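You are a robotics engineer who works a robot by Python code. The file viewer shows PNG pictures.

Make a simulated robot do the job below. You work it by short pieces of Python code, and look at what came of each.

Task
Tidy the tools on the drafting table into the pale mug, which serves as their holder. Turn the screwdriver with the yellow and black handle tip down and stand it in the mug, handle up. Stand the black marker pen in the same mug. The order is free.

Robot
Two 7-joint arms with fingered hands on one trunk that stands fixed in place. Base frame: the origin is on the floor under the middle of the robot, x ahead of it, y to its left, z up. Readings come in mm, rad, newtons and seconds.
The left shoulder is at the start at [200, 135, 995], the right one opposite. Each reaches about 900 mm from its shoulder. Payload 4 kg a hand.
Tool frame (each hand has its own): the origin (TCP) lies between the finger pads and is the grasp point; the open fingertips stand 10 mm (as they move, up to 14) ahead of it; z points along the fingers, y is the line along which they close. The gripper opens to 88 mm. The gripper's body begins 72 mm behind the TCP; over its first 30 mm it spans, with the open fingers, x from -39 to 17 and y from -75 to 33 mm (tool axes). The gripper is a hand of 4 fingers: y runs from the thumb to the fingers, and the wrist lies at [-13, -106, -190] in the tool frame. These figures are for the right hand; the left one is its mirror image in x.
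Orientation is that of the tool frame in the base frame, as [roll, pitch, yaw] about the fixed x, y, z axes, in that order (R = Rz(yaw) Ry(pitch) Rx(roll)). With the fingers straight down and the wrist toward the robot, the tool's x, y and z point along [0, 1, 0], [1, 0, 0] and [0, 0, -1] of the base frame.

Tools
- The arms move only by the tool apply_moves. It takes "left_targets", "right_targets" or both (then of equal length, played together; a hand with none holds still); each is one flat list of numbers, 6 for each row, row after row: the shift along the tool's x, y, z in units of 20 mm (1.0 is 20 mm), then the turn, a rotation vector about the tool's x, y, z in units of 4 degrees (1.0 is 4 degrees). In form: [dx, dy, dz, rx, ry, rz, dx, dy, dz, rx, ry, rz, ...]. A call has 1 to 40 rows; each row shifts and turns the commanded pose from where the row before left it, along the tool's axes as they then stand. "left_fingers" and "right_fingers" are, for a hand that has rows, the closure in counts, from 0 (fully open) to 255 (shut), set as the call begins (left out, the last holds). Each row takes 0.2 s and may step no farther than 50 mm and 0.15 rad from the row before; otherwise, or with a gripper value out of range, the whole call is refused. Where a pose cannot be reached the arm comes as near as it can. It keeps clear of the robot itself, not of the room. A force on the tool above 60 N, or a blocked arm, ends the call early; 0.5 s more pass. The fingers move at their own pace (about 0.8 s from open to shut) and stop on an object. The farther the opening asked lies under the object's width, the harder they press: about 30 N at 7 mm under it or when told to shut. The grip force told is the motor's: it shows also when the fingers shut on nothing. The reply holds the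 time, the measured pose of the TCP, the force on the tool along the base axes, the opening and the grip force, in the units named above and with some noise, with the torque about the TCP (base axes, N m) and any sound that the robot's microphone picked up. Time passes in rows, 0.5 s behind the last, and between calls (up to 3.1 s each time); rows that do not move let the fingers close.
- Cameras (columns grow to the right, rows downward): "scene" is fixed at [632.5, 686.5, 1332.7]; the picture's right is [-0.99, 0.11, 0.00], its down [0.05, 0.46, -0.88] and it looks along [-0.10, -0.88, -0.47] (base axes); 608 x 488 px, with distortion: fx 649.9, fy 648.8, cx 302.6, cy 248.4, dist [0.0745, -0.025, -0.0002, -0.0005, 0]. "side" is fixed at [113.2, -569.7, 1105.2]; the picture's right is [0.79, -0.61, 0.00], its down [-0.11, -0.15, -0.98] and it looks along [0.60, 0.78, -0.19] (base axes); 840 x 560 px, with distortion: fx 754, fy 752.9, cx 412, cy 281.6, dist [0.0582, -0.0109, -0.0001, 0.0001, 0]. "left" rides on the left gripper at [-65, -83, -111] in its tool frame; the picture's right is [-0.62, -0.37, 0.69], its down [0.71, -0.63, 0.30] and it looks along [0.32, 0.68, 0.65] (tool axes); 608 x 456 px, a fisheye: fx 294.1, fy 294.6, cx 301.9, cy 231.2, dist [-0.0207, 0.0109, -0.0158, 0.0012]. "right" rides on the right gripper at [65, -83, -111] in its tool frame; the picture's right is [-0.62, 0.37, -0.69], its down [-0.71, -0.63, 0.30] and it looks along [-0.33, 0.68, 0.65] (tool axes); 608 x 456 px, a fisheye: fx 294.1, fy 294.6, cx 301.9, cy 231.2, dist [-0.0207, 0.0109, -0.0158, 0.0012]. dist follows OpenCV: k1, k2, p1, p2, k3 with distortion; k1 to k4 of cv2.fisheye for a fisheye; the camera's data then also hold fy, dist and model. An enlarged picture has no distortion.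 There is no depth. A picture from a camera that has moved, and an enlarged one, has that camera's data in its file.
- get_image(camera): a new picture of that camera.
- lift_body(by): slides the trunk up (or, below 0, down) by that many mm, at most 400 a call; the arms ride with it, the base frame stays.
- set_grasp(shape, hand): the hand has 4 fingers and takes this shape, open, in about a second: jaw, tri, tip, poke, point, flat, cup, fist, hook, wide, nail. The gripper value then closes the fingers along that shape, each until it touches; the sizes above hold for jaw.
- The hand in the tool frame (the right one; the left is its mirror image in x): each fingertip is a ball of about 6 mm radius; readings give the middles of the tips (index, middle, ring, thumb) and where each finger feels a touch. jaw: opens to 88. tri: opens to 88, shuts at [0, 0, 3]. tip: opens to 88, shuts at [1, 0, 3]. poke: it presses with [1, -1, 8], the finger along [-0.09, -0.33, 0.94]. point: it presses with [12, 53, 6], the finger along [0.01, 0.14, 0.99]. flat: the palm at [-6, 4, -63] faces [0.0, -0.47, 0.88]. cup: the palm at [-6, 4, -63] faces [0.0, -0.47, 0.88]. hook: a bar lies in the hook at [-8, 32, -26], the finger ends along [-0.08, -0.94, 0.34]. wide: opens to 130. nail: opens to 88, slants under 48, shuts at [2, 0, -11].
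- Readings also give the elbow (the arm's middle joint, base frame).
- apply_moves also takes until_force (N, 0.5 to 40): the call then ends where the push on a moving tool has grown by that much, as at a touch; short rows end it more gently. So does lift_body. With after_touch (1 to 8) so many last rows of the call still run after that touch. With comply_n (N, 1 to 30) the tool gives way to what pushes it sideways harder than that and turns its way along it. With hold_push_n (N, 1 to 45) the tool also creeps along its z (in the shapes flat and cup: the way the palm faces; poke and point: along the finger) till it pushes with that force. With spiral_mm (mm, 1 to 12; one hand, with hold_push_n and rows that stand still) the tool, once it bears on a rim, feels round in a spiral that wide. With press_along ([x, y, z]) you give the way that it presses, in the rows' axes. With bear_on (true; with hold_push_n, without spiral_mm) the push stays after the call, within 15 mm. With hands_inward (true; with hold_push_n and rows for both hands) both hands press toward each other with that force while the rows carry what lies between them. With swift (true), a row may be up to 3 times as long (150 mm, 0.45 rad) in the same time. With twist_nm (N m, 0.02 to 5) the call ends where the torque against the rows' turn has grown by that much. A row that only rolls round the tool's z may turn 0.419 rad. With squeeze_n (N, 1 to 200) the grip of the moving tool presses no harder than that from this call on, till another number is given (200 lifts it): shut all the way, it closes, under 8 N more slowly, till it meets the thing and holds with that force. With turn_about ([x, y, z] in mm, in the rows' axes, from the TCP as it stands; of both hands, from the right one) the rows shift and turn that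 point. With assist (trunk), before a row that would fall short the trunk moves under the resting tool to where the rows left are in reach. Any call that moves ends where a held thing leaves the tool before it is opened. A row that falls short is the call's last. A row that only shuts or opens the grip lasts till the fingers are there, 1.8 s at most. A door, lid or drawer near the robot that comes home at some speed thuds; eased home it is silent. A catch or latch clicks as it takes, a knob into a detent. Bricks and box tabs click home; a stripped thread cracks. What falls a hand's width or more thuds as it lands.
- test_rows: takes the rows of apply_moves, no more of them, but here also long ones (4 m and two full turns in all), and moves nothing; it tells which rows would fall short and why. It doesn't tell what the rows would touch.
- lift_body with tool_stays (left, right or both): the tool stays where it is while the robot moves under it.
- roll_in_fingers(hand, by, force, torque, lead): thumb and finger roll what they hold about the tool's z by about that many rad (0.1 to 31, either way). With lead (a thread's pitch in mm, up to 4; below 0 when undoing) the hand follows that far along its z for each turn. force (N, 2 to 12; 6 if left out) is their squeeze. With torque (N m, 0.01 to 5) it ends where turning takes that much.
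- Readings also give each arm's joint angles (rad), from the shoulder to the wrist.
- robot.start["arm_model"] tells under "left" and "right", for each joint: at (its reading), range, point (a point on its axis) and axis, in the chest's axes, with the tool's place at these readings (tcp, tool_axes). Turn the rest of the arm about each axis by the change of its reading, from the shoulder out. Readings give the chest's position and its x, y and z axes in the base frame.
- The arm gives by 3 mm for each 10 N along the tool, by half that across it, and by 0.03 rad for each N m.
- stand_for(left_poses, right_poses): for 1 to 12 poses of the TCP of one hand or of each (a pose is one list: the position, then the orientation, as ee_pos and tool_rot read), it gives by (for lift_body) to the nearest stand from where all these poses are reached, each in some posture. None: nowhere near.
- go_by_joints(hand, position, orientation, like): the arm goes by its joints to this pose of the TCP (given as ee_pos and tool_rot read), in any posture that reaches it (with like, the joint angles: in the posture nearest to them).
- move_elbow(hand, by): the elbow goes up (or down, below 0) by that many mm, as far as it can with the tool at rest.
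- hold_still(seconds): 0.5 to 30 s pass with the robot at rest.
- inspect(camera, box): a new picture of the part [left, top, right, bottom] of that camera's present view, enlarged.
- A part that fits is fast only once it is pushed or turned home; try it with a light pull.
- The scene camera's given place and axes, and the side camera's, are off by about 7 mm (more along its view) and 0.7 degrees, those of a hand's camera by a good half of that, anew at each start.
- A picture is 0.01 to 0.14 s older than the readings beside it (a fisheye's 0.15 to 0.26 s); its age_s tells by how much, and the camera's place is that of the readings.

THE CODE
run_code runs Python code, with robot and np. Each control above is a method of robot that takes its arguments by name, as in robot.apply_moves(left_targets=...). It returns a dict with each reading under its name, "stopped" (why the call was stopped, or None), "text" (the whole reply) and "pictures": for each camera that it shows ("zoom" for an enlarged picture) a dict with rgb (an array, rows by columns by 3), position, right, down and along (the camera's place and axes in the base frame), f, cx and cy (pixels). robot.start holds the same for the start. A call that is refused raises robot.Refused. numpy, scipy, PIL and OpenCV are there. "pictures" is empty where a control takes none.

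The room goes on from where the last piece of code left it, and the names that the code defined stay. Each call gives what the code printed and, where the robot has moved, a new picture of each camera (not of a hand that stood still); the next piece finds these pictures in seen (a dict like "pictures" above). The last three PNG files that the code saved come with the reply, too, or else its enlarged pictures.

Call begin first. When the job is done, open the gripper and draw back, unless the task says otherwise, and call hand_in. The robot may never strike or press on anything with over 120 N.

Request:
begin()

```text
The code runs in /workdir/runs/start0.
time_s: 0.0
left_ee_pos: [535.9, 217.9, 1106.6]
left_tool_rot: [-3.141, -0.001, 1.57]
left_force: [0.1, 0.3, -0.3]
left_moment: [-0.02, -0.03, 0.02]
left_grip_width: 87.6
left_finger_force: 0.1
left_shape: jaw
left_fingertips: [[-4.9, 49.4, 1.9], [8.9, 50.0, 3.2], [23.6, 50.0, 0.1], [0.7, -50.1, 0.8]]
left_joint angles: [0.03, -0.309, -0.278, 2.149, 0.171, 0.682, -0.421]
left_elbow: [125.4, 144.4, 1349.7]
right_ee_pos: [558.5, -273.3, 1103.2]
right_tool_rot: [-3.138, 0.0, 1.571]
right_force: [-0.5, 0.4, -0.4]
right_moment: [0.01, 0.03, -0.03]
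right_grip_width: 87.7
right_finger_force: 0.1
right_shape: jaw
right_fingertips: [[5.0, 48.9, 1.9], [-8.9, 50.1, 3.7], [-22.7, 49.8, -0.6], [-0.1, -50.1, 1.7]]
right_joint angles: [0.569, -0.166, 0.026, 2.047, 0.482, 0.745, -0.813]
right_elbow: [180.5, -122.7, 1359.6]
trunk travel left (down, up): [-450.0, 320.0]
chest position: [200.6, -0.5, 994.6]
chest axes: [[1.0, 0.0, -0.001], [0.0, 1.0, 0.0], [0.001, 0.0, 1.0]]
at 0 s; pictures: scene, right, left, side
```

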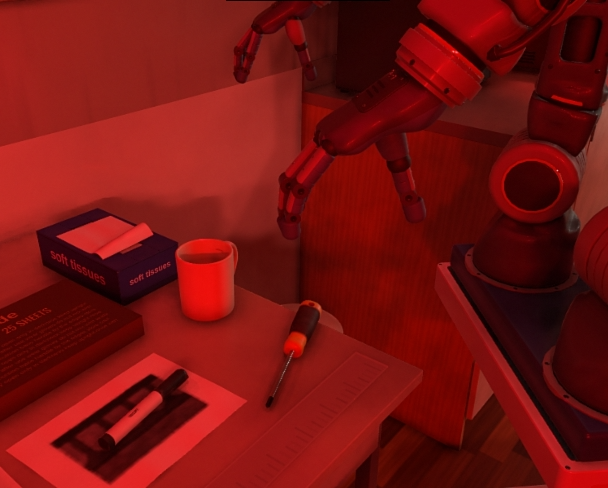

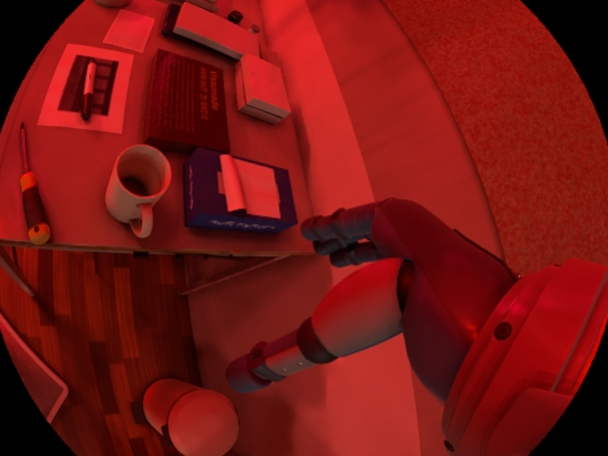

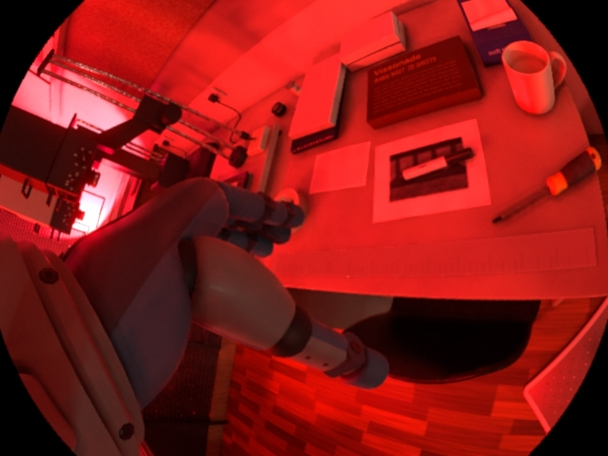

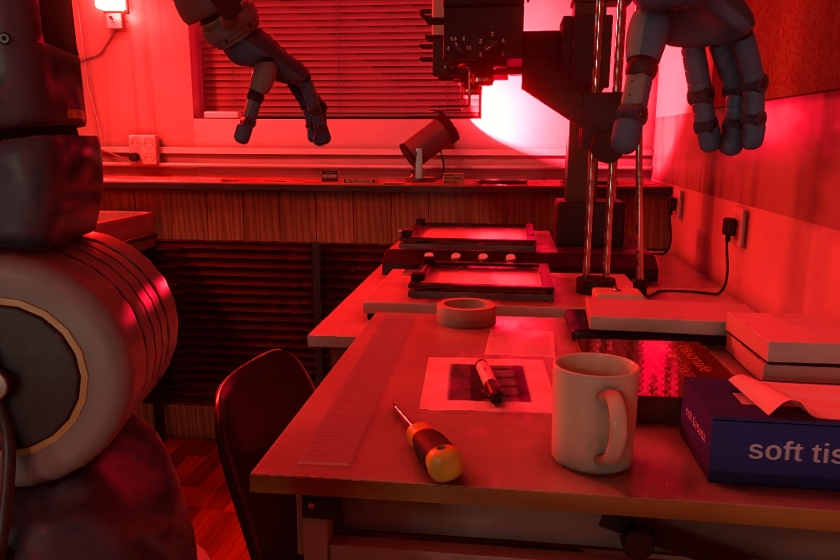

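```python
import numpy as np, cv2
from PIL import Image
print(robot.start.keys())
for k,v in robot.start['pictures'].items():
    print(k,{a:b for a,b in v.items() if a!='rgb'})
print(robot.start['arm_model'])
r1=robot.inspect(camera='scene',box=[60,210,400,488])
r2=robot.inspect(camera='side',box=[360,320,680,520])
print(r1['text'])
```

```text
dict_keys(['stopped', 'text', 'time_s', 'left_ee_pos', 'left_tool_rot', 'left_force', 'left_moment', 'left_grip_width', 'left_finger_force', 'left_shape', 'left_fingertips', 'left_joint angles', 'left_elbow', 'right_ee_pos', 'right_tool_rot', 'right_force', 'right_moment', 'right_grip_width', 'right_finger_force', 'right_shape', 'right_fingertips', 'right_joint angles', 'right_elbow', 'trunk travel left (down, up)', 'chest position', 'chest axes', 'pictures', 'arm_model'])
scene {'position': array([ 632.5,  686.5, 1332.7]), 'right': array([-0.9935,  0.1135,  0.    ]), 'down': array([ 0.0531,  0.4646, -0.8839]), 'along': array([-0.1003, -0.8782, -0.4677]), 'f': 649.9, 'cx': 302.6, 'cy': 248.4, 'fy': 648.8, 'dist': array([ 0.0745, -0.025 , -0.0002, -0.0005,  0.    ]), 'model': 'radial', 'age_s': 0.03}
right {'position': array([ 475.4, -207.9, 1214.7]), 'right': array([ 0.3693, -0.6205,  0.6919]), 'down': array([-0.6316, -0.7136, -0.3029]), 'along': array([ 0.6816, -0.3251, -0.6554]), 'f': 294.1, 'cx': 301.9, 'cy': 231.2, 'fy': 294.6, 'dist': array([-0.0207,  0.0109, -0.0158,  0.0012]), 'model': 'fisheye', 'age_s': 0.165}
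left {'position': array([ 452.3,  153.4, 1217.5]), 'right': array([-0.3695, -0.6186, -0.6934]), 'down': array([-0.6295,  0.7156, -0.3028]), 'along': array([ 0.6835,  0.3246, -0.6538]), 'f': 294.1, 'cx': 301.9, 'cy': 231.2, 'fy': 294.6, 'dist': array([-0.0207,  0.0109, -0.0158,  0.0012]), 'model': 'fisheye', 'age_s': 0.26}
side {'position': array([ 113.2, -569.7, 1105.2]), 'right': array([ 0.7911, -0.6117,  0.    ]), 'down': array([-0.1142, -0.1477, -0.9824]), 'along': array([ 0.601 ,  0.7772, -0.1867]), 'f': 754.0, 'cx': 412.0, 'cy': 281.6, 'fy': 752.9, 'dist': array([ 0.0582, -0.0109, -0.0001,  0.0001,  0.    ]), 'model': 'radial', 'age_s': 0.038}
{'left': {'at': [0.02915, -0.30962, -0.27821, 2.1478, 0.17104, 0.68173, -0.42062], 'range': [[-2.16421, 2.16421], [-1.46608, 2.05949], [-2.56563, 2.56563], [0.03491, 2.56563], [-2.86234, 2.86234], [-2.00713, 2.00713], [-3.00197, 3.00197]], 'point': [[-0.8, 135.0, -149.5], [-1.0, 135.0, 0.5], [-34.0, 134.1, 103.4], [-77.5, 143.0, 354.5], [26.1, 175.1, 362.0], [227.6, 231.0, 302.7], [269.8, 231.0, 246.8]], 'axis': [[-0.001, 0.0, 1.0], [-0.0291, 0.9996, 0.0], [0.3055, 0.0089, -0.9521], [-0.2894, 0.9535, -0.084], [-0.9269, -0.2573, 0.2731], [-0.3259, 0.9129, -0.246], [-0.6026, -0.0001, 0.7981]], 'slides': [False, False, False, False, False, False, False], 'tcp': [333.7, 218.4, 113.0], 'tool_axes': [[0.0, 1.0, 0.0001], [1.0, 0.0, 0.001], [0.001, 0.0001, -1.0]]}, 'right': {'at': [0.56915, -0.16546, 0.02635, 2.04745, 0.48101, 0.74543, -0.81263], 'range': [[-2.16421, 2.16421], [-1.46608, 2.05949], [-2.56563, 2.56563], [0.03491, 2.56563], [-2.86234, 2.86234], [-2.00713, 2.00713], [-3.00197, 3.00197]], 'point': [[-0.8, -135.0, -149.5], [-1.0, -135.0, 0.5], [-16.1, -125.4, 107.1], [-20.1, -121.8, 362.0], [73.0, -178.0, 366.0], [250.0, -285.2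, 299.7], [292.2, -285.2, 243.8]], 'axis': [[0.001, 0.0, -1.0], [0.5389, 0.8424, 0.0005], [-0.1397, 0.0888, 0.9862], [0.5169, 0.8561, -0.0038], [0.8146, -0.4932, -0.3054], [0.58, 0.6873, 0.4372], [0.6024, -0.0006, -0.7982]], 'slides': [False, False, False, False, False, False, False], 'tcp': [356.0, -272.7, 109.9], 'tool_axes': [[0.0007, 1.0, -0.0003], [1.0, -0.0007, 0.0007], [0.0007, -0.0003, -1.0]]}}
1.76 times; it has an f, cx and cy of its own
at 0 s; pictures: 002_zoom.png, 003_zoom.png
```

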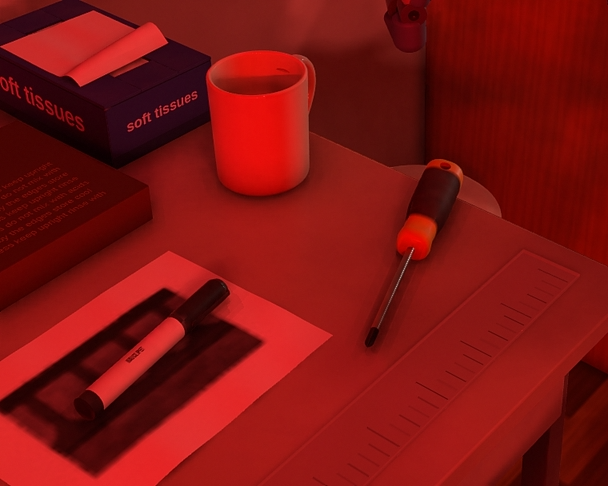

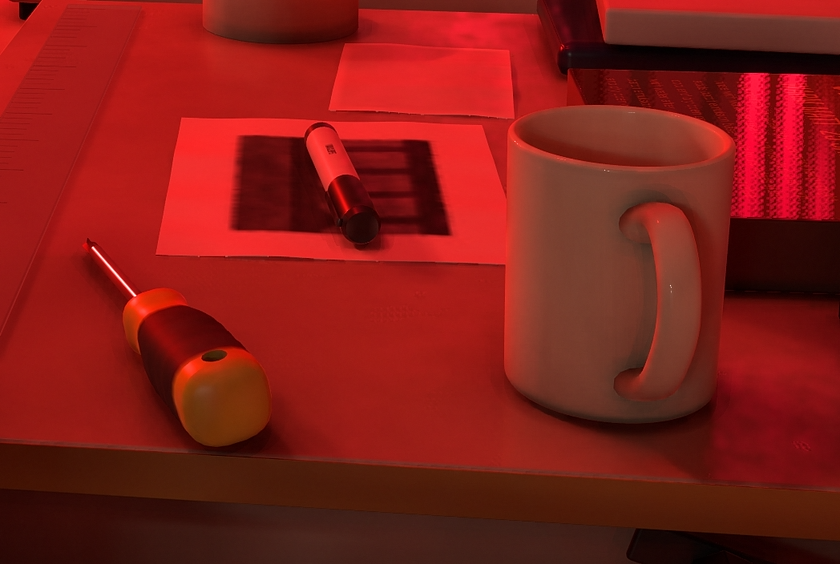

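```python
from scipy.spatial.transform import Rotation as Rot
def ray(c,u,v):
    fy=c.get('fy',c['f'])
    K=np.array([[c['f'],0,c['cx']],[0,fy,c['cy']],[0,0,1.]])
    p=np.array([[[u,v]]],float)
    m=c.get('model',None)
    if m=='fisheye':
        xd=(u-c['cx'])/c['f']; yd=(v-c['cy'])/fy
        td=np.hypot(xd,yd); k=c['dist']; t=td
        for i in range(30):
            g=t*(1+k[0]*t**2+k[1]*t**4+k[2]*t**6+k[3]*t**8)-td
            dg=1+3*k[0]*t**2+5*k[1]*t**4+7*k[2]*t**6+9*k[3]*t**8
            t-=g/dg
        d=np.array([np.sin(t)*xd/td,np.sin(t)*yd/td,np.cos(t)])
    elif m=='radial':
        q=cv2.undistortPoints(p,K,np.array(c['dist']))[0,0]; d=np.array([q[0],q[1],1])
    else:
        d=np.array([(u-c['cx'])/c['f'],(v-c['cy'])/fy,1])
    d=d[0]*np.array(c['right'])+d[1]*np.array(c['down'])+d[2]*np.array(c['along'])
    return np.array(c['position'],float),d/np.linalg.norm(d)
def proj(c,P):
    d=np.array(P,float)-c['position']
    x,y,z=d@c['right'],d@c['down'],d@c['along']
    fy=c.get('fy',c['f']); m=c.get('model',None)
    if m=='fisheye':
        r=np.hypot(x,y); t=np.arctan2(r,z); k=c['dist']
        td=t*(1+k[0]*t**2+k[1]*t**4+k[2]*t**6+k[3]*t**8)
        return np.array([c['cx']+c['f']*td*x/r,c['cy']+fy*td*y/r])
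    x/=z;y/=z
    if m=='radial':
        k=c['dist']; r2=x*x+y*y; s=1+k[0]*r2+k[1]*r2*r2+k[4]*r2**3
        x,y=x*s+2*k[2]*x*y+k[3]*(r2+2*x*x),y*s+k[2]*(r2+2*y*y)+2*k[3]*x*y
    return np.array([c['cx']+c['f']*x,c['cy']+fy*y])
def tri(obs):
    A=np.zeros((3,3));b=np.zeros(3);rs=[]
    for c,u,v in obs:
        o,d=ray(c,u,v);M=np.eye(3)-np.outer(d,d);A+=M;b+=M@o;rs.append((o,M))
    P=np.linalg.solve(A,b)
    return P.round(1),[round(float(np.linalg.norm(M@(P-o))),1) for o,M in rs]
def onz(c,u,v,z):
    o,d=ray(c,u,v);return (o+d*(z-o[2])/d[2]).round(1)
S=robot.start['pictures']
z1=r1['pictures']['zoom'];z2=r2['pictures']['zoom']
print({a:b for a,b in z1.items() if a!='rgb'})
print('sd tip',tri([(z1,368,345),(z2,87,240),(S['left'],493,221),(S['right'],23,123)]))
print('sd tip',tri([(z1,368,345),(z2,87,240)]))
print('sd hole',tri([(z1,446,165),(z2,214,356)]))
print('sd neck',tri([(z1,412,249),(z2,137,298)]))
print('mug',tri([(z1,257,73),(z2,621,136),(S['left'],527,57),(S['right'],142,170)]))
print('mug',tri([(z1,257,73),(z2,621,136)]))
print('paper c1',tri([(z1,332,336),(z2,156,254),(S['left'],492,205),(S['right'],38,124)]))
print('paper c1',tri([(z1,332,336),(z2,156,254)]))
print('paper c2',tri([(z1,169,251),(S['left'],476,119),(S['right'],122,133)]))
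print('paper c3',tri([(S['scene'],7,450),(z2,478,125),(S['left'],375,148),(S['right'],133,54)]))
print('paper c4',tri([(z2,181,118),(S['left'],373,222),(S['right'],68,44)]))
print('table corner',tri([(S['scene'],422,371),(S['side'],251,474)]))
print('marker cap',tri([(z1,222,287),(z2,362,226)]))
print('marker end',tri([(z1,87,406),(z2,318,133)]))
```

```text
{'position': array([ 632.5,  686.5, 1332.7]), 'right': array([-0.9935,  0.1135,  0.    ]), 'down': array([ 0.0531,  0.4646, -0.8839]), 'along': array([-0.1003, -0.8782, -0.4677]), 'f': 1145.2, 'cx': 429.7, 'cy': 67.7, 'age_s': 0.03}
sd tip (array([601.8,  89.3, 804.4]), [4.5, 5.9, 0.7, 5.2])
sd tip (array([603.5,  94.9, 807.4]), [3.6, 3.6])
sd hole (array([528.7, -80.4, 832.8]), [3.6, 3.6])
sd neck (array([564.4,   7.6, 817.9]), [4.4, 4.4])
mug (array([ 671.6, -135.1,  895.8]), [7.2, 2.7, 1.2, 5.6])
mug (array([ 675.9, -131.4,  896.9]), [4.0, 4.0])
paper c1 (array([624.7,  71.3, 798.6]), [5.4, 5.1, 2.5, 3.9])
paper c1 (array([627.2,  76.4, 801.2]), [3.7, 3.7])
paper c2 (array([745.8, -37.1, 797.2]), [5.3, 1.4, 5.3])
paper c3 (array([884.3, 123.7, 799.1]), [7.7, 4.5, 2.4, 7.9])
paper c4 (array([764.2, 227.8, 797.2]), [4.9, 3.6, 7.2])
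table corner (array([400.4,  39.9, 799. ]), [3.5, 3.5])
marker cap (array([703.4,  27.8, 811.4]), [3.5, 3.5])
marker end (array([780.5, 138.6, 813.3]), [4.2, 4.2])
at 0 s; pictures: none, as the robot has not moved
```

```python
last={'r':robot.start}
def pose(h,r=None):
    r=r or last['r']
    return np.array(r[h+'_ee_pos'],float),Rot.from_euler('xyz',r[h+'_tool_rot']).as_matrix()
def rows_between(p0,R0,p1,R1,step=25,astep=0.1,nmin=1):
    rv=Rot.from_matrix(R0.T@R1).as_rotvec()
    n=max(nmin,int(np.ceil(np.linalg.norm(p1-p0)/step)),int(np.ceil(np.linalg.norm(rv)/astep)))
    rows=[];R=R0.copy()
    for i in range(n):
        d=R.T@((p1-p0)/n)
        rows.append(list(d/20)+list(np.degrees(rv/n)/4))
        R=R@Rot.from_rotvec(rv/n).as_matrix()
    return rows
def flat(rows): return [float(x) for r in rows for x in r]
def brief(h,r=None):
    r=r or last['r']
    print('t',r['time_s'],'stop',r['stopped'],'|',{k[len(h)+1:]:v for k,v in r.items() if k.startswith(h+'_')})
def go(h,p1,R1=None,step=25,astep=0.1,fingers=None,still=0,nmin=1,show=True,**kw):
    p0,R0=pose(h)
    if R1 is None:R1=R0
    rows=rows_between(p0,R0,np.array(p1,float),R1,step,astep,nmin)+[[0]*6]*still
    a={h+'_targets':flat(rows)}
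    if fingers is not None:a[h+'_fingers']=fingers
    r=robot.apply_moves(**a,**kw);last['r']=r
    if show:brief(h)
    return r
def test(h,*poses):
    p0,R0=pose(h);rows=[]
    for p1,R1 in poses:
        rows+=rows_between(p0,R0,np.array(p1,float),R1,1e5,1.0);p0,R0=np.array(p1,float),R1
    r=robot.test_rows(**{h+'_targets':flat(rows)});print(r['text']);return r
def Rgrasp(a,phi=0):
    a=np.array([a[0],a[1],0.]);a/=np.linalg.norm(a);Z=np.array([0,0,1.]);f=np.radians(phi)
    z=-Z*np.cos(f)+a*np.sin(f);x=a*np.cos(f)+Z*np.sin(f)
    return np.column_stack([x,np.cross(z,x),z])
def enh(rgb):
    g=rgb.astype(float);g=0.6*g[...,0]+1.2*g[...,1]+0.6*g[...,2]
    lo,hi=np.percentile(g,[0.3,99.7]);return (255*np.clip((g-lo)/(hi-lo),0,1)**0.75).astype(np.uint8)
Rm=Rgrasp([0.57,0.82])
test('left',([700,60,950],Rm))
r=go('left',[700,60,950],Rm)
print(r['text'])
```

```text
every row is in reach
left fingertips at the last pose, as now bent (base frame): [[736.0, 28.0, 949.0], [745.0, 39.0, 948.0], [753.0, 51.0, 951.0], [658.0, 89.0, 950.0]]
t 3.4 stop None | {'ee_pos': [700.3, 62.2, 952.7], 'tool_rot': [-3.137, 0.003, 0.964], 'force': [-0.7, 0.3, 0.8], 'moment': [0.01, 0.0, -0.02], 'grip_width': 87.6, 'finger_force': 0.0, 'shape': 'jaw', 'fingertips': [[-4.9, 49.4, 1.9], [8.9, 50.0, 3.2], [23.6, 50.0, 0.1], [0.7, -50.1, 0.8]], 'joint angles': [-0.161, 0.337, -0.187, 1.95, 0.972, 0.504, -1.395], 'elbow': [351.6, 115.3, 1321.8]}
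time_s: 3.4
left_ee_pos: [700.3, 62.2, 952.7]
left_tool_rot: [-3.137, 0.003, 0.964]
left_force: [-0.7, 0.3, 0.8]
left_moment: [0.01, 0.0, -0.02]
left_grip_width: 87.6
left_finger_force: 0.0
left_shape: jaw
left_fingertips: [[-4.9, 49.4, 1.9], [8.9, 50.0, 3.2], [23.6, 50.0, 0.1], [0.7, -50.1, 0.8]]
left_joint angles: [-0.161, 0.337, -0.187, 1.95, 0.972, 0.504, -1.395]
left_elbow: [351.6, 115.3, 1321.8]
right_ee_pos: [558.6, -273.3, 1103.4]
right_tool_rot: [-3.138, 0.0, 1.571]
right_force: [0.5, -0.1, 0.2]
right_moment: [-0.02, -0.01, 0.0]
right_grip_width: 87.7
right_finger_force: 0.1
right_shape: jaw
right_fingertips: [[5.0, 48.9, 1.9], [-8.9, 50.1, 3.7], [-22.7, 49.8, -0.6], [-0.1, -50.1, 1.7]]
right_joint angles: [0.569, -0.166, 0.026, 2.047, 0.48, 0.747, -0.812]
right_elbow: [180.5, -122.7, 1359.6]
left joints allow a turn about the tool's z of: [2.967, -3.84]
trunk travel left (down, up): [-450.0, 320.0]
chest position: [200.8, -0.6, 994.6]
chest axes: [[1.0, 0.0, -0.0013], [0.0, 1.0, 0.0001], [0.0013, -0.0001, 1.0]]
at 3 s; pictures: scene, left, side
```

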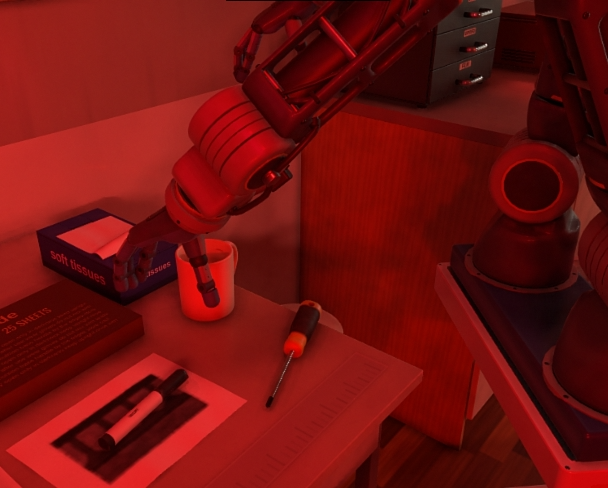

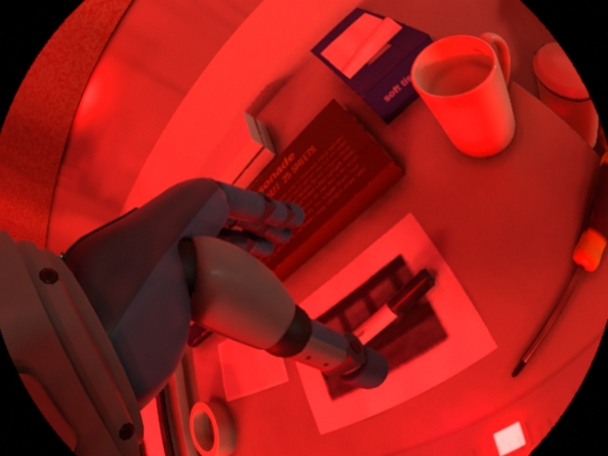

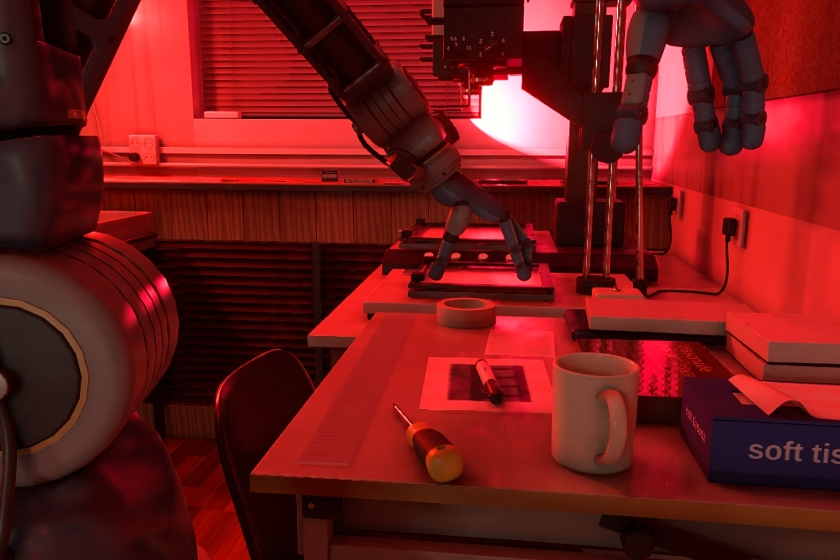

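```python
V1=dict(seen)
a=robot.inspect(camera='right',box=[85,135,205,245])['pictures']['zoom']
b=robot.inspect(camera='left',box=[390,15,550,165])['pictures']['zoom']
c=robot.inspect(camera='left',box=[280,200,530,445])['pictures']['zoom']
zm_r,zm_l,zk_l=a,b,c
print(a['rgb'].shape,b['rgb'].shape,c['rgb'].shape)
```

```text
(608, 608, 3) (608, 608, 3) (608, 608, 3)
at 3 s; pictures: 007_zoom.png, 008_zoom.png, 009_zoom.png
```

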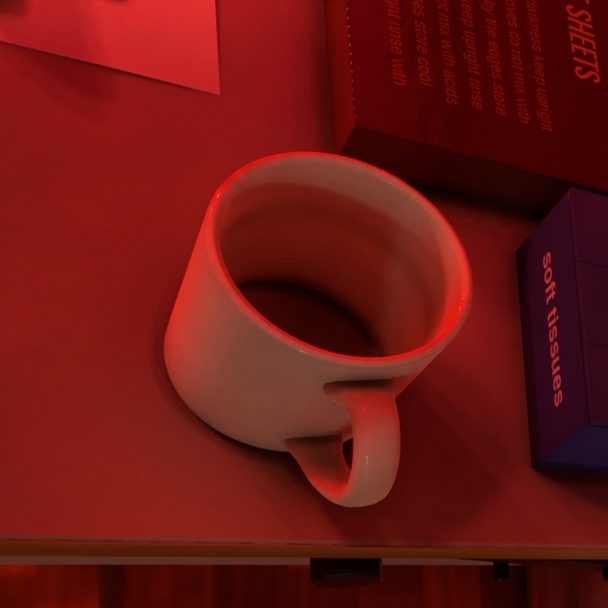

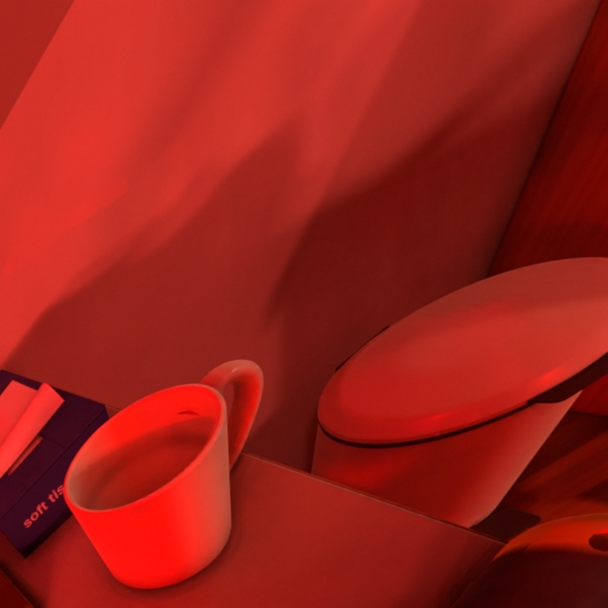

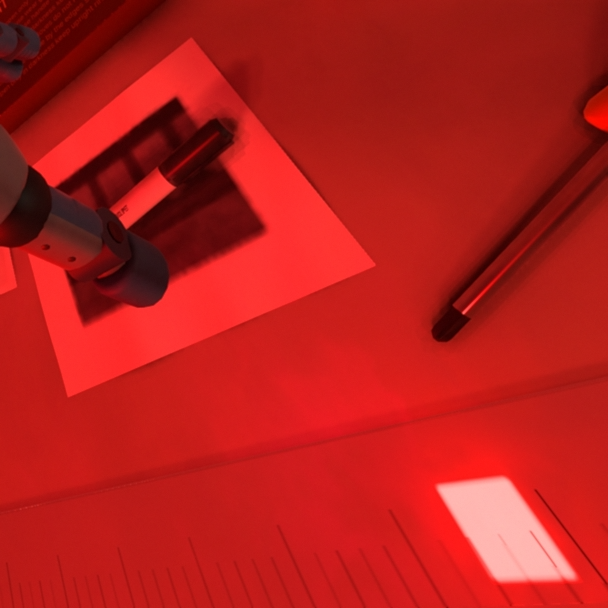

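```python
Rs=Rgrasp([0.39,0.92])
def snap(cam):
    robot.hold_still(seconds=0.5)
    return robot.get_image(camera=cam)['pictures'][cam]
def save(c,name,scale=2,box=None,e=False):
    im=enh(c['rgb']) if e else c['rgb']
    im=Image.fromarray(im)
    if box: im=im.crop(box)
    im=im.resize((int(im.width*scale),int(im.height*scale)),Image.BICUBIC);im.save(name)
go('left',[640,20,950],Rm);L2=snap('left')
go('left',[520,-20,960],Rs);L3=snap('left')
save(V1['left'],'L1.png');save(L2,'L2.png');save(L3,'L3.png')
```

```text
t 4.5 stop None | {'ee_pos': [639.4, 16.6, 946.1], 'tool_rot': [3.14, -0.002, 0.964], 'force': [-0.3, -0.2, -0.3], 'moment': [0.02, -0.02, -0.01], 'grip_width': 87.6, 'finger_force': 0.0, 'shape': 'jaw', 'fingertips': [[-4.9, 49.4, 1.9], [8.9, 50.0, 3.2], [23.6, 50.0, 0.1], [0.7, -50.1, 0.8]], 'joint angles': [-0.223, 0.208, -0.105, 2.162, 1.058, 0.347, -1.417], 'elbow': [309.8, 112.5, 1338.0]}
t 6.5 stop None | {'ee_pos': [519.3, -17.2, 961.5], 'tool_rot': [3.133, -0.004, 1.168], 'force': [-0.1, 0.1, -1.2], 'moment': [0.01, -0.02, 0.0], 'grip_width': 87.6, 'finger_force': 0.0, 'shape': 'jaw', 'fingertips': [[-4.9, 49.4, 1.9], [8.9, 50.0, 3.2], [23.6, 50.0, 0.1], [0.7, -50.1, 0.8]], 'joint angles': [-0.159, -0.115, 0.243, 2.487, 0.18, 0.115, -0.168], 'elbow': [194.6, 127.8, 1357.3]}
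at 7 s; pictures: scene, left, side, L1.png, L2.png, L3.png
```

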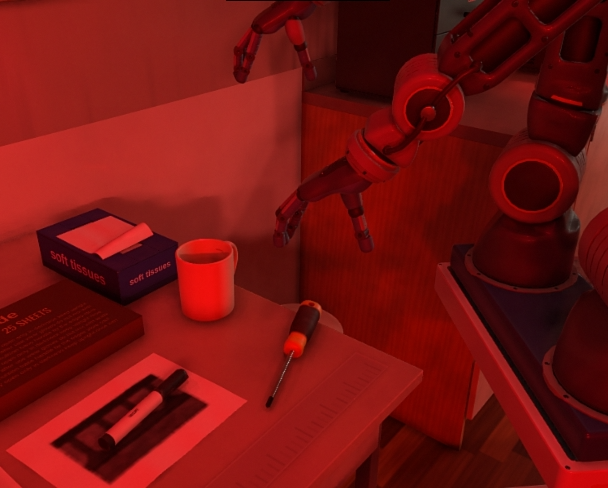

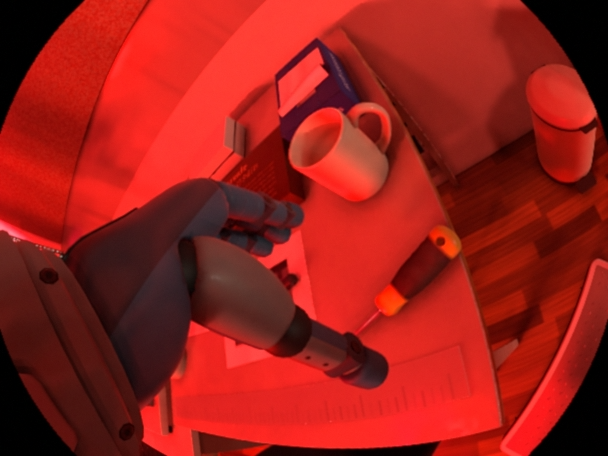

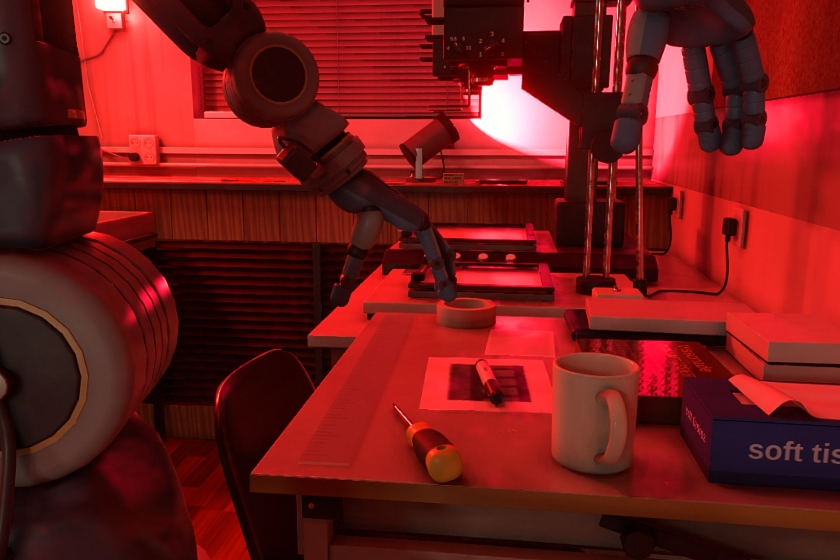

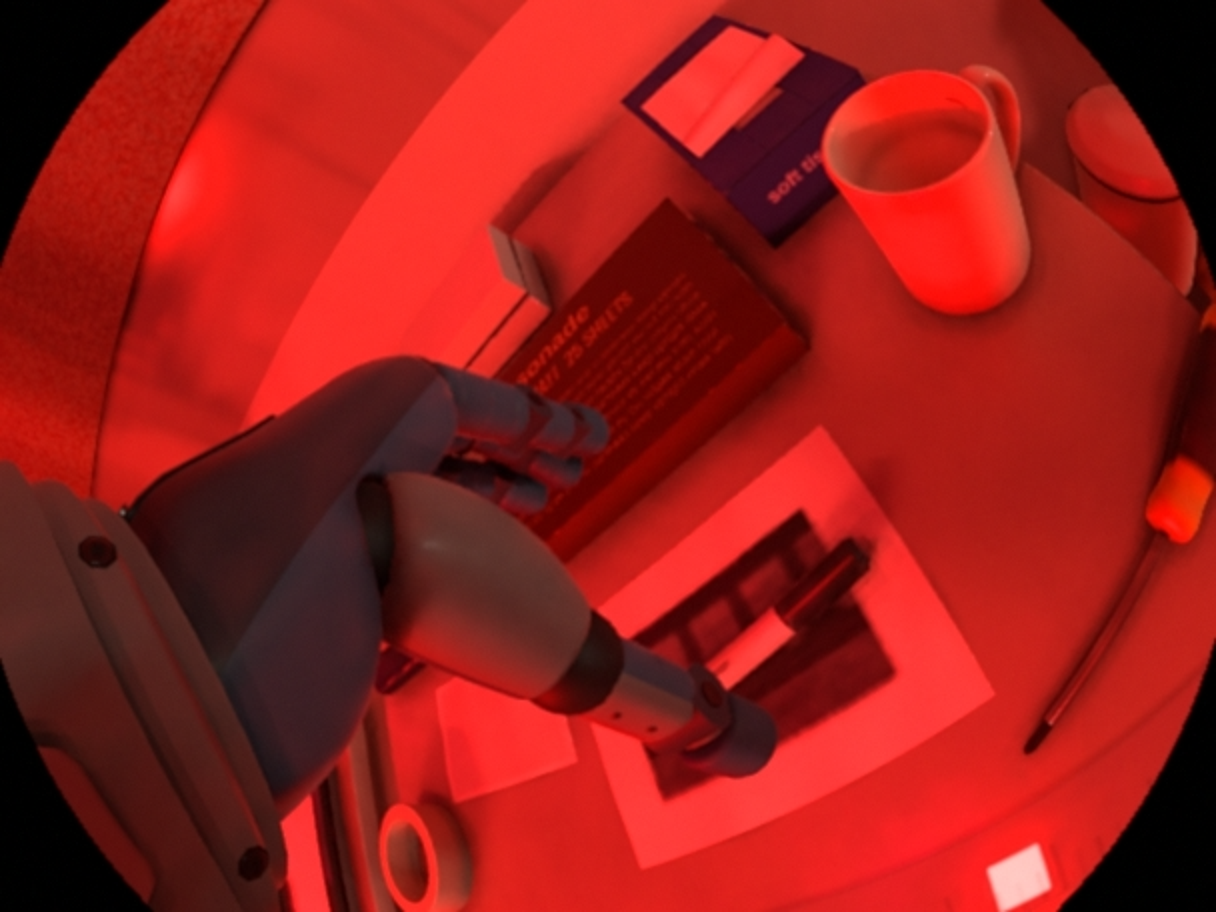

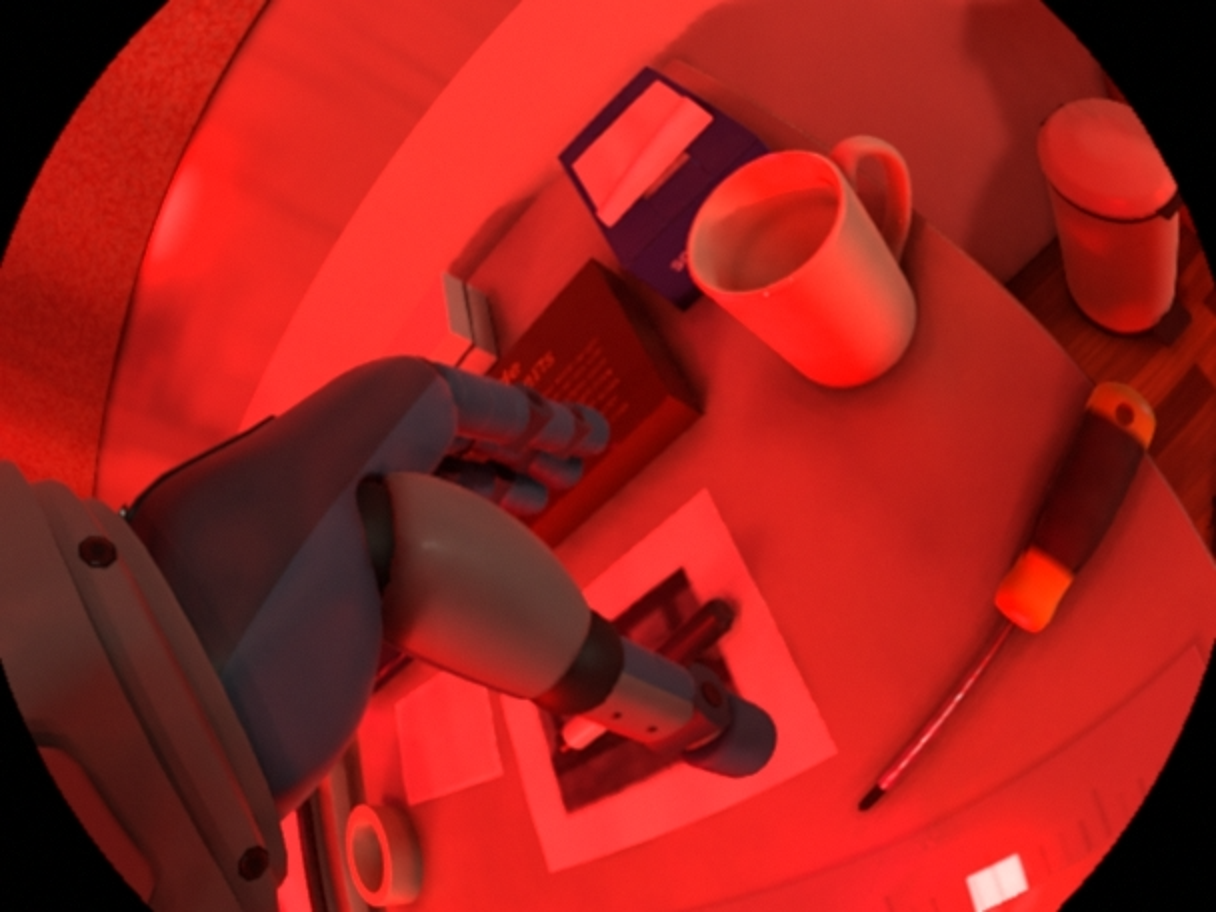

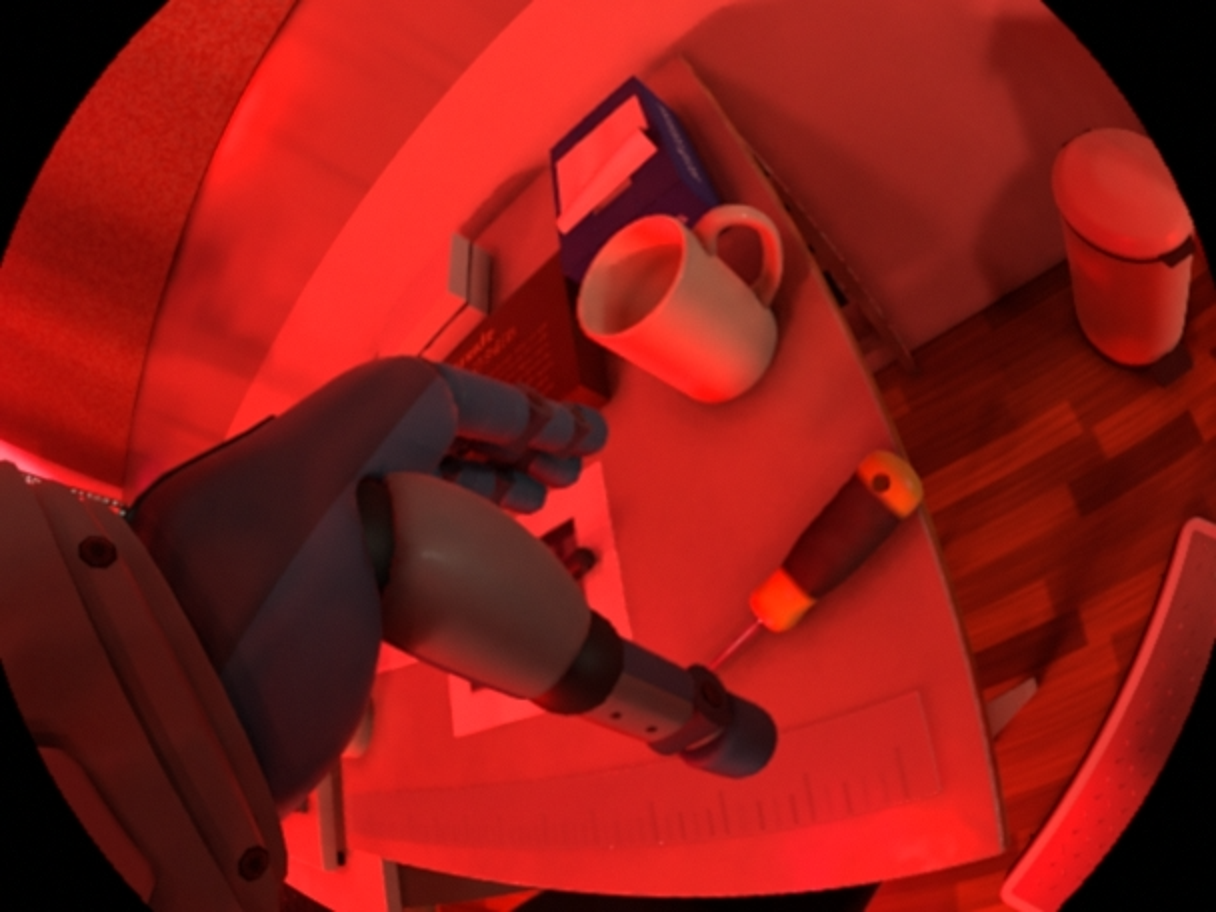

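```python
from scipy.optimize import least_squares
L0=S['left'];L1=V1['left'];R0c=S['right']
h2=lambda u,v:((u+.5)/2-.5,(v+.5)/2-.5)
OBS={
'c1':[('scene',z1,332,336),('side',z2,156,254),('left',L0,492,205),('right',R0c,38,124),('left',L1,*h2(995,693)),('left',L2,*h2(837,751)),('left',zk_l,376,265)],
'c2':[('scene',z1,169,251),('left',L0,476,119),('right',R0c,122,133),('left',L1,*h2(820,425)),('left',L2,*h2(706,488)),('left',L3,*h2(600,460)),('right',zm_r,220,94),('left',zk_l,191,37)],
'c3':[('scene',S['scene'],7,450),('side',z2,478,125),('left',L0,375,148),('right',R0c,133,54)],
'c4':[('side',z2,181,118),('left',L0,373,222),('right',R0c,68,44),('left',L1,*h2(643,869)),('left',L2,*h2(551,872)),('left',L3,*h2(455,736)),('left',zk_l,68,397)],
'tip':[('scene',z1,368,345),('side',z2,87,240),('left',L0,493,221),('right',R0c,23,123),('left',L1,*h2(1027,751)),('left',L2,*h2(861,808))],
'hole':[('scene',z1,446,165),('side',z2,214,356),('left',L2,*h2(1125,413)),('left',L3,*h2(880,482))],
'tc':[('scene',S['scene'],422,371),('side',S['side'],251,474),('left',L3,*h2(1003,850))],
'p2':[('scene',z1,166,288),('left',L1,*h2(802,508)),('left',L2,*h2(682,567)),('left',L3,*h2(574,518))],
'p1':[('scene',z1,264,342),('side',z2,231,230),('left',L1,*h2(895,677))],
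}
# the thumb tip of the left hand as seen by the fixed cameras
names=['scene','side','left','right']
def corr(c,x,ref=None):
    # x: 3 shift + 3 rot in the camera's own (unzoomed) axes
    B=np.column_stack([c['right'],c['down'],c['along']])
    Bn=B@Rot.from_rotvec(x[3:]).as_matrix()
    d=dict(c);d['position']=c['position']+B@x[:3];d['right'],d['down'],d['along']=Bn.T
    return d
for nm,zz,base in [('zk_l',zk_l,L1),('zm_r',zm_r,R0c),('z1',z1,S['scene'])]:
    print(nm,zz['along'],base['along'],zz['f'])
keys=list(OBS)
P0=np.array([tri([o[1:] for o in OBS[k]])[0] for k in keys])
def res(x):
    X=dict(zip(names,x[:24].reshape(4,6)));P=x[24:].reshape(-1,3);out=[]
    for k,p in zip(keys,P):
        for n,c,u,v in OBS[k]:
            e=proj(corr(c,X[n]),p)-[u,v]
            out+=list(e/(1.0 if c['f']<800 else 1.3))
    for n in names:
        s=(5,0.008) if n in('scene','side') else (2.5,0.005)
        out+=list(X[n][:3]/s[0])+list(X[n][3:]/s[1])
    zs=[P[keys.index(k)][2] for k in('c1','c2','c3','c4','p1','p2')]
    out+=list((np.array(zs)-np.mean(zs))/0.5)
    return np.array(out)
sol=least_squares(res,np.r_[np.zeros(24),P0.ravel()],loss='soft_l1')
CX=dict(zip(names,sol.x[:24].reshape(4,6)))
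for n in names:print(n,CX[n][:3].round(1),np.degrees(CX[n][3:]).round(2))
for k,p in zip(keys,sol.x[24:].reshape(-1,3)):print(k,p.round(1),[tuple((proj(corr(c,CX[n]),p)-[u,v]).round(1).tolist()) for n,c,u,v in OBS[k]])
```

```text
zk_l [ 0.7449 -0.1237 -0.6555] [ 0.7449 -0.1237 -0.6555] 397.9
zm_r [ 0.681  -0.3251 -0.656 ] [ 0.6816 -0.3251 -0.6554] 962.0
z1 [-0.1003 -0.8782 -0.4677] [-0.1003 -0.8782 -0.4677] 1145.2
scene [3.3 0.9 5.1] [-0.21  0.28 -0.52]
side [-3.8  1.3  1.3] [ 0.06  0.1  -0.23]
left [-0.5  0.9  3.6] [-0.02  0.11  0.64]
right [ 0.5 -1.7 -6.6] [ 0.35 -0.17  0.15]
c1 [620.5  76.4 800.4] [(0.7, -1.4), (-0.8, 0.4), (-0.6, -0.7), (-1.0, 0.6), (-0.4, 0.7), (0.8, 0.2), (-0.7, -0.4)]
c2 [738.6 -30.1 800.2] [(0.9, -0.6), (0.3, -0.2), (-0.3, 0.3), (0.4, 0.1), (-0.0, 0.1), (-0.9, -0.2), (0.4, -0.4), (-0.2, 0.1)]
c3 [878.3 126.5 800.5] [(0.1, 0.5), (0.0, -0.3), (0.8, 0.2), (0.5, 0.4)]
c4 [760.6 231.5 800.4] [(0.1, -0.2), (0.8, 1.0), (-0.5, -0.4), (-0.4, -0.0), (0.5, 0.1), (-0.3, 0.5), (-0.1, -0.4)]
tip [597.9  95.  806.4] [(-0.5, -0.9), (0.6, 0.4), (0.5, 0.9), (-0.7, -0.7), (-0.5, 0.5), (0.7, 0.1)]
hole [524.2 -77.5 830.9] [(-0.8, 1.6), (-0.4, -0.2), (0.3, -0.4), (-0.1, -0.4)]
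tc [395.7  41.2 798.3] [(0.2, 0.0), (0.2, -0.0), (0.1, 0.1)]
p2 [737.8  14.7 800.5] [(-0.3, 0.0), (0.0, 0.8), (1.2, -0.4), (-0.6, -0.5)]
p1 [667.   80.2 800.5] [(-0.1, 0.9), (0.3, -0.2), (0.5, -0.1)]
at 7 s; pictures: none, as the robot has not moved
```

```python
C=lambda n,c:corr(c,CX[n])
# outer rim points
rim=[(C('right',zm_r),[(205,222),(240,167),(305,152),(385,172),(445,218),(472,287),(445,340)]),
     (C('side',z2),[(508,130),(615,105),(735,148),(560,111),(690,117)]),
     (C('scene',z1),[(206,76),(258,50),(225,57),(295,57)]),
     (C('left',L1),[h2(*p) for p in [(822,150),(850,97),(915,69),(965,79)]]),
     (C('left',L2),[h2(*p) for p in [(688,250),(712,192),(790,150),(825,155)]]),
     (C('left',L3),[h2(*p) for p in [(578,300),(600,248),(655,214)]])]
def rr(x):
    out=[]
    for c,ps in rim:
        t=np.linspace(0,2*np.pi,720)
        pts=np.array([proj(c,[x[0]+x[3]*np.cos(a),x[1]+x[3]*np.sin(a),x[2]]) for a in t[::2]])
        for p in ps:
            o,d=ray(c,*p);q=o+d*(x[2]-o[2])/d[2]
            out.append((np.hypot(q[0]-x[0],q[1]-x[1])-x[3])*abs(d[2])**.5)
    return out
s=least_squares(rr,[668,-130,897,41]);print(s.x,np.round(s.fun,1))
MUG=s.x
cz1,cz2=C('scene',z1),C('side',z2)
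print('cap',tri([(cz1,222,287),(cz2,362,226),(C('left',zk_l),224,130)]))
print('cap join',tri([(cz1,176,323),(C('left',zk_l),165,180),(C('left',L1),*h2(785,621))]))
print('end',tri([(cz1,87,406),(cz2,318,133)]))
print('end on z',onz(cz1,87,406,809),onz(C('left',L0),391,180,809))
print('sd neck',tri([(cz1,412,249),(cz2,137,298),(C('left',L2),*h2(1012,620)),(C('left',L3),*h2(763,620)),(C('left',L1),*h2(1164,535))]))
print('sd butt',tri([(cz2,226,403),(C('left',L3),*h2(903,466)),(C('left',L2),*h2(1131,395))]))
def overlay(c,curves,name,scale=1.5,box=None):
    im=cv2.resize(np.ascontiguousarray(c['rgb']),None,fx=scale,fy=scale,interpolation=cv2.INTER_CUBIC)
    for cur in curves:
        pts=np.array([(proj(c,p)+.5)*scale-.5 for p in cur])
        if len(pts)==1: cv2.circle(im,tuple(pts[0].round().astype(int)),3,(0,255,255),1)
        else: cv2.polylines(im,[pts.round().astype(np.int32)],False,(0,255,0),1,cv2.LINE_AA)
    if box: im=im[int(box[1]*scale):int(box[3]*scale),int(box[0]*scale):int(box[2]*scale)]
    Image.fromarray(im).save(name)
def circ(c,r,ax=(0,0,1)):
    ax=np.array(ax,float);ax/=np.linalg.norm(ax);u=np.cross(ax,[.3,.5,.1]);u/=np.linalg.norm(u);v=np.cross(ax,u)
    return [np.array(c)+r*(u*np.cos(t)+v*np.sin(t)) for t in np.linspace(0,2*np.pi,49)]
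mugc=[circ(MUG[:3],MUG[3]),circ([MUG[0],MUG[1],803],MUG[3])]
overlay(cz1,mugc,'o1.png');overlay(cz2,mugc,'o2.png');overlay(C('right',zm_r),mugc+[circ([MUG[0],MUG[1],808],MUG[3]-5)],'o3.png')
```

```text
[ 668.97656395 -130.24378059  894.92355266   38.86019145] [ 0.7  0.3 -0.5 -0.7 -0.2  0.1 -0.2  0.3  1.5  0.4 -1.7  1.   1.4  0.5
  0.9 -0.5  0.  -0.2  0.3  0.4  0.  -0.2 -1.1  0.2 -0.9 -0.3 -0.8]
cap (array([697.4,  30.1, 810. ]), [0.9, 1.4, 1.2])
cap join (array([724.1,  70.3, 813.9]), [0.8, 1.0, 1.1])
end (array([773.7, 138.9, 811.8]), [0.3, 0.3])
end on z [774.3 136.2 809. ] [788.7 154.9 809. ]
sd neck (array([558.8,   4.6, 815.6]), [1.3, 3.7, 2.1, 1.9, 1.7])
sd butt (array([520.9, -89.3, 819.2]), [0.8, 0.4, 0.4])
at 7 s; pictures: o1.png, o2.png, o3.png
```

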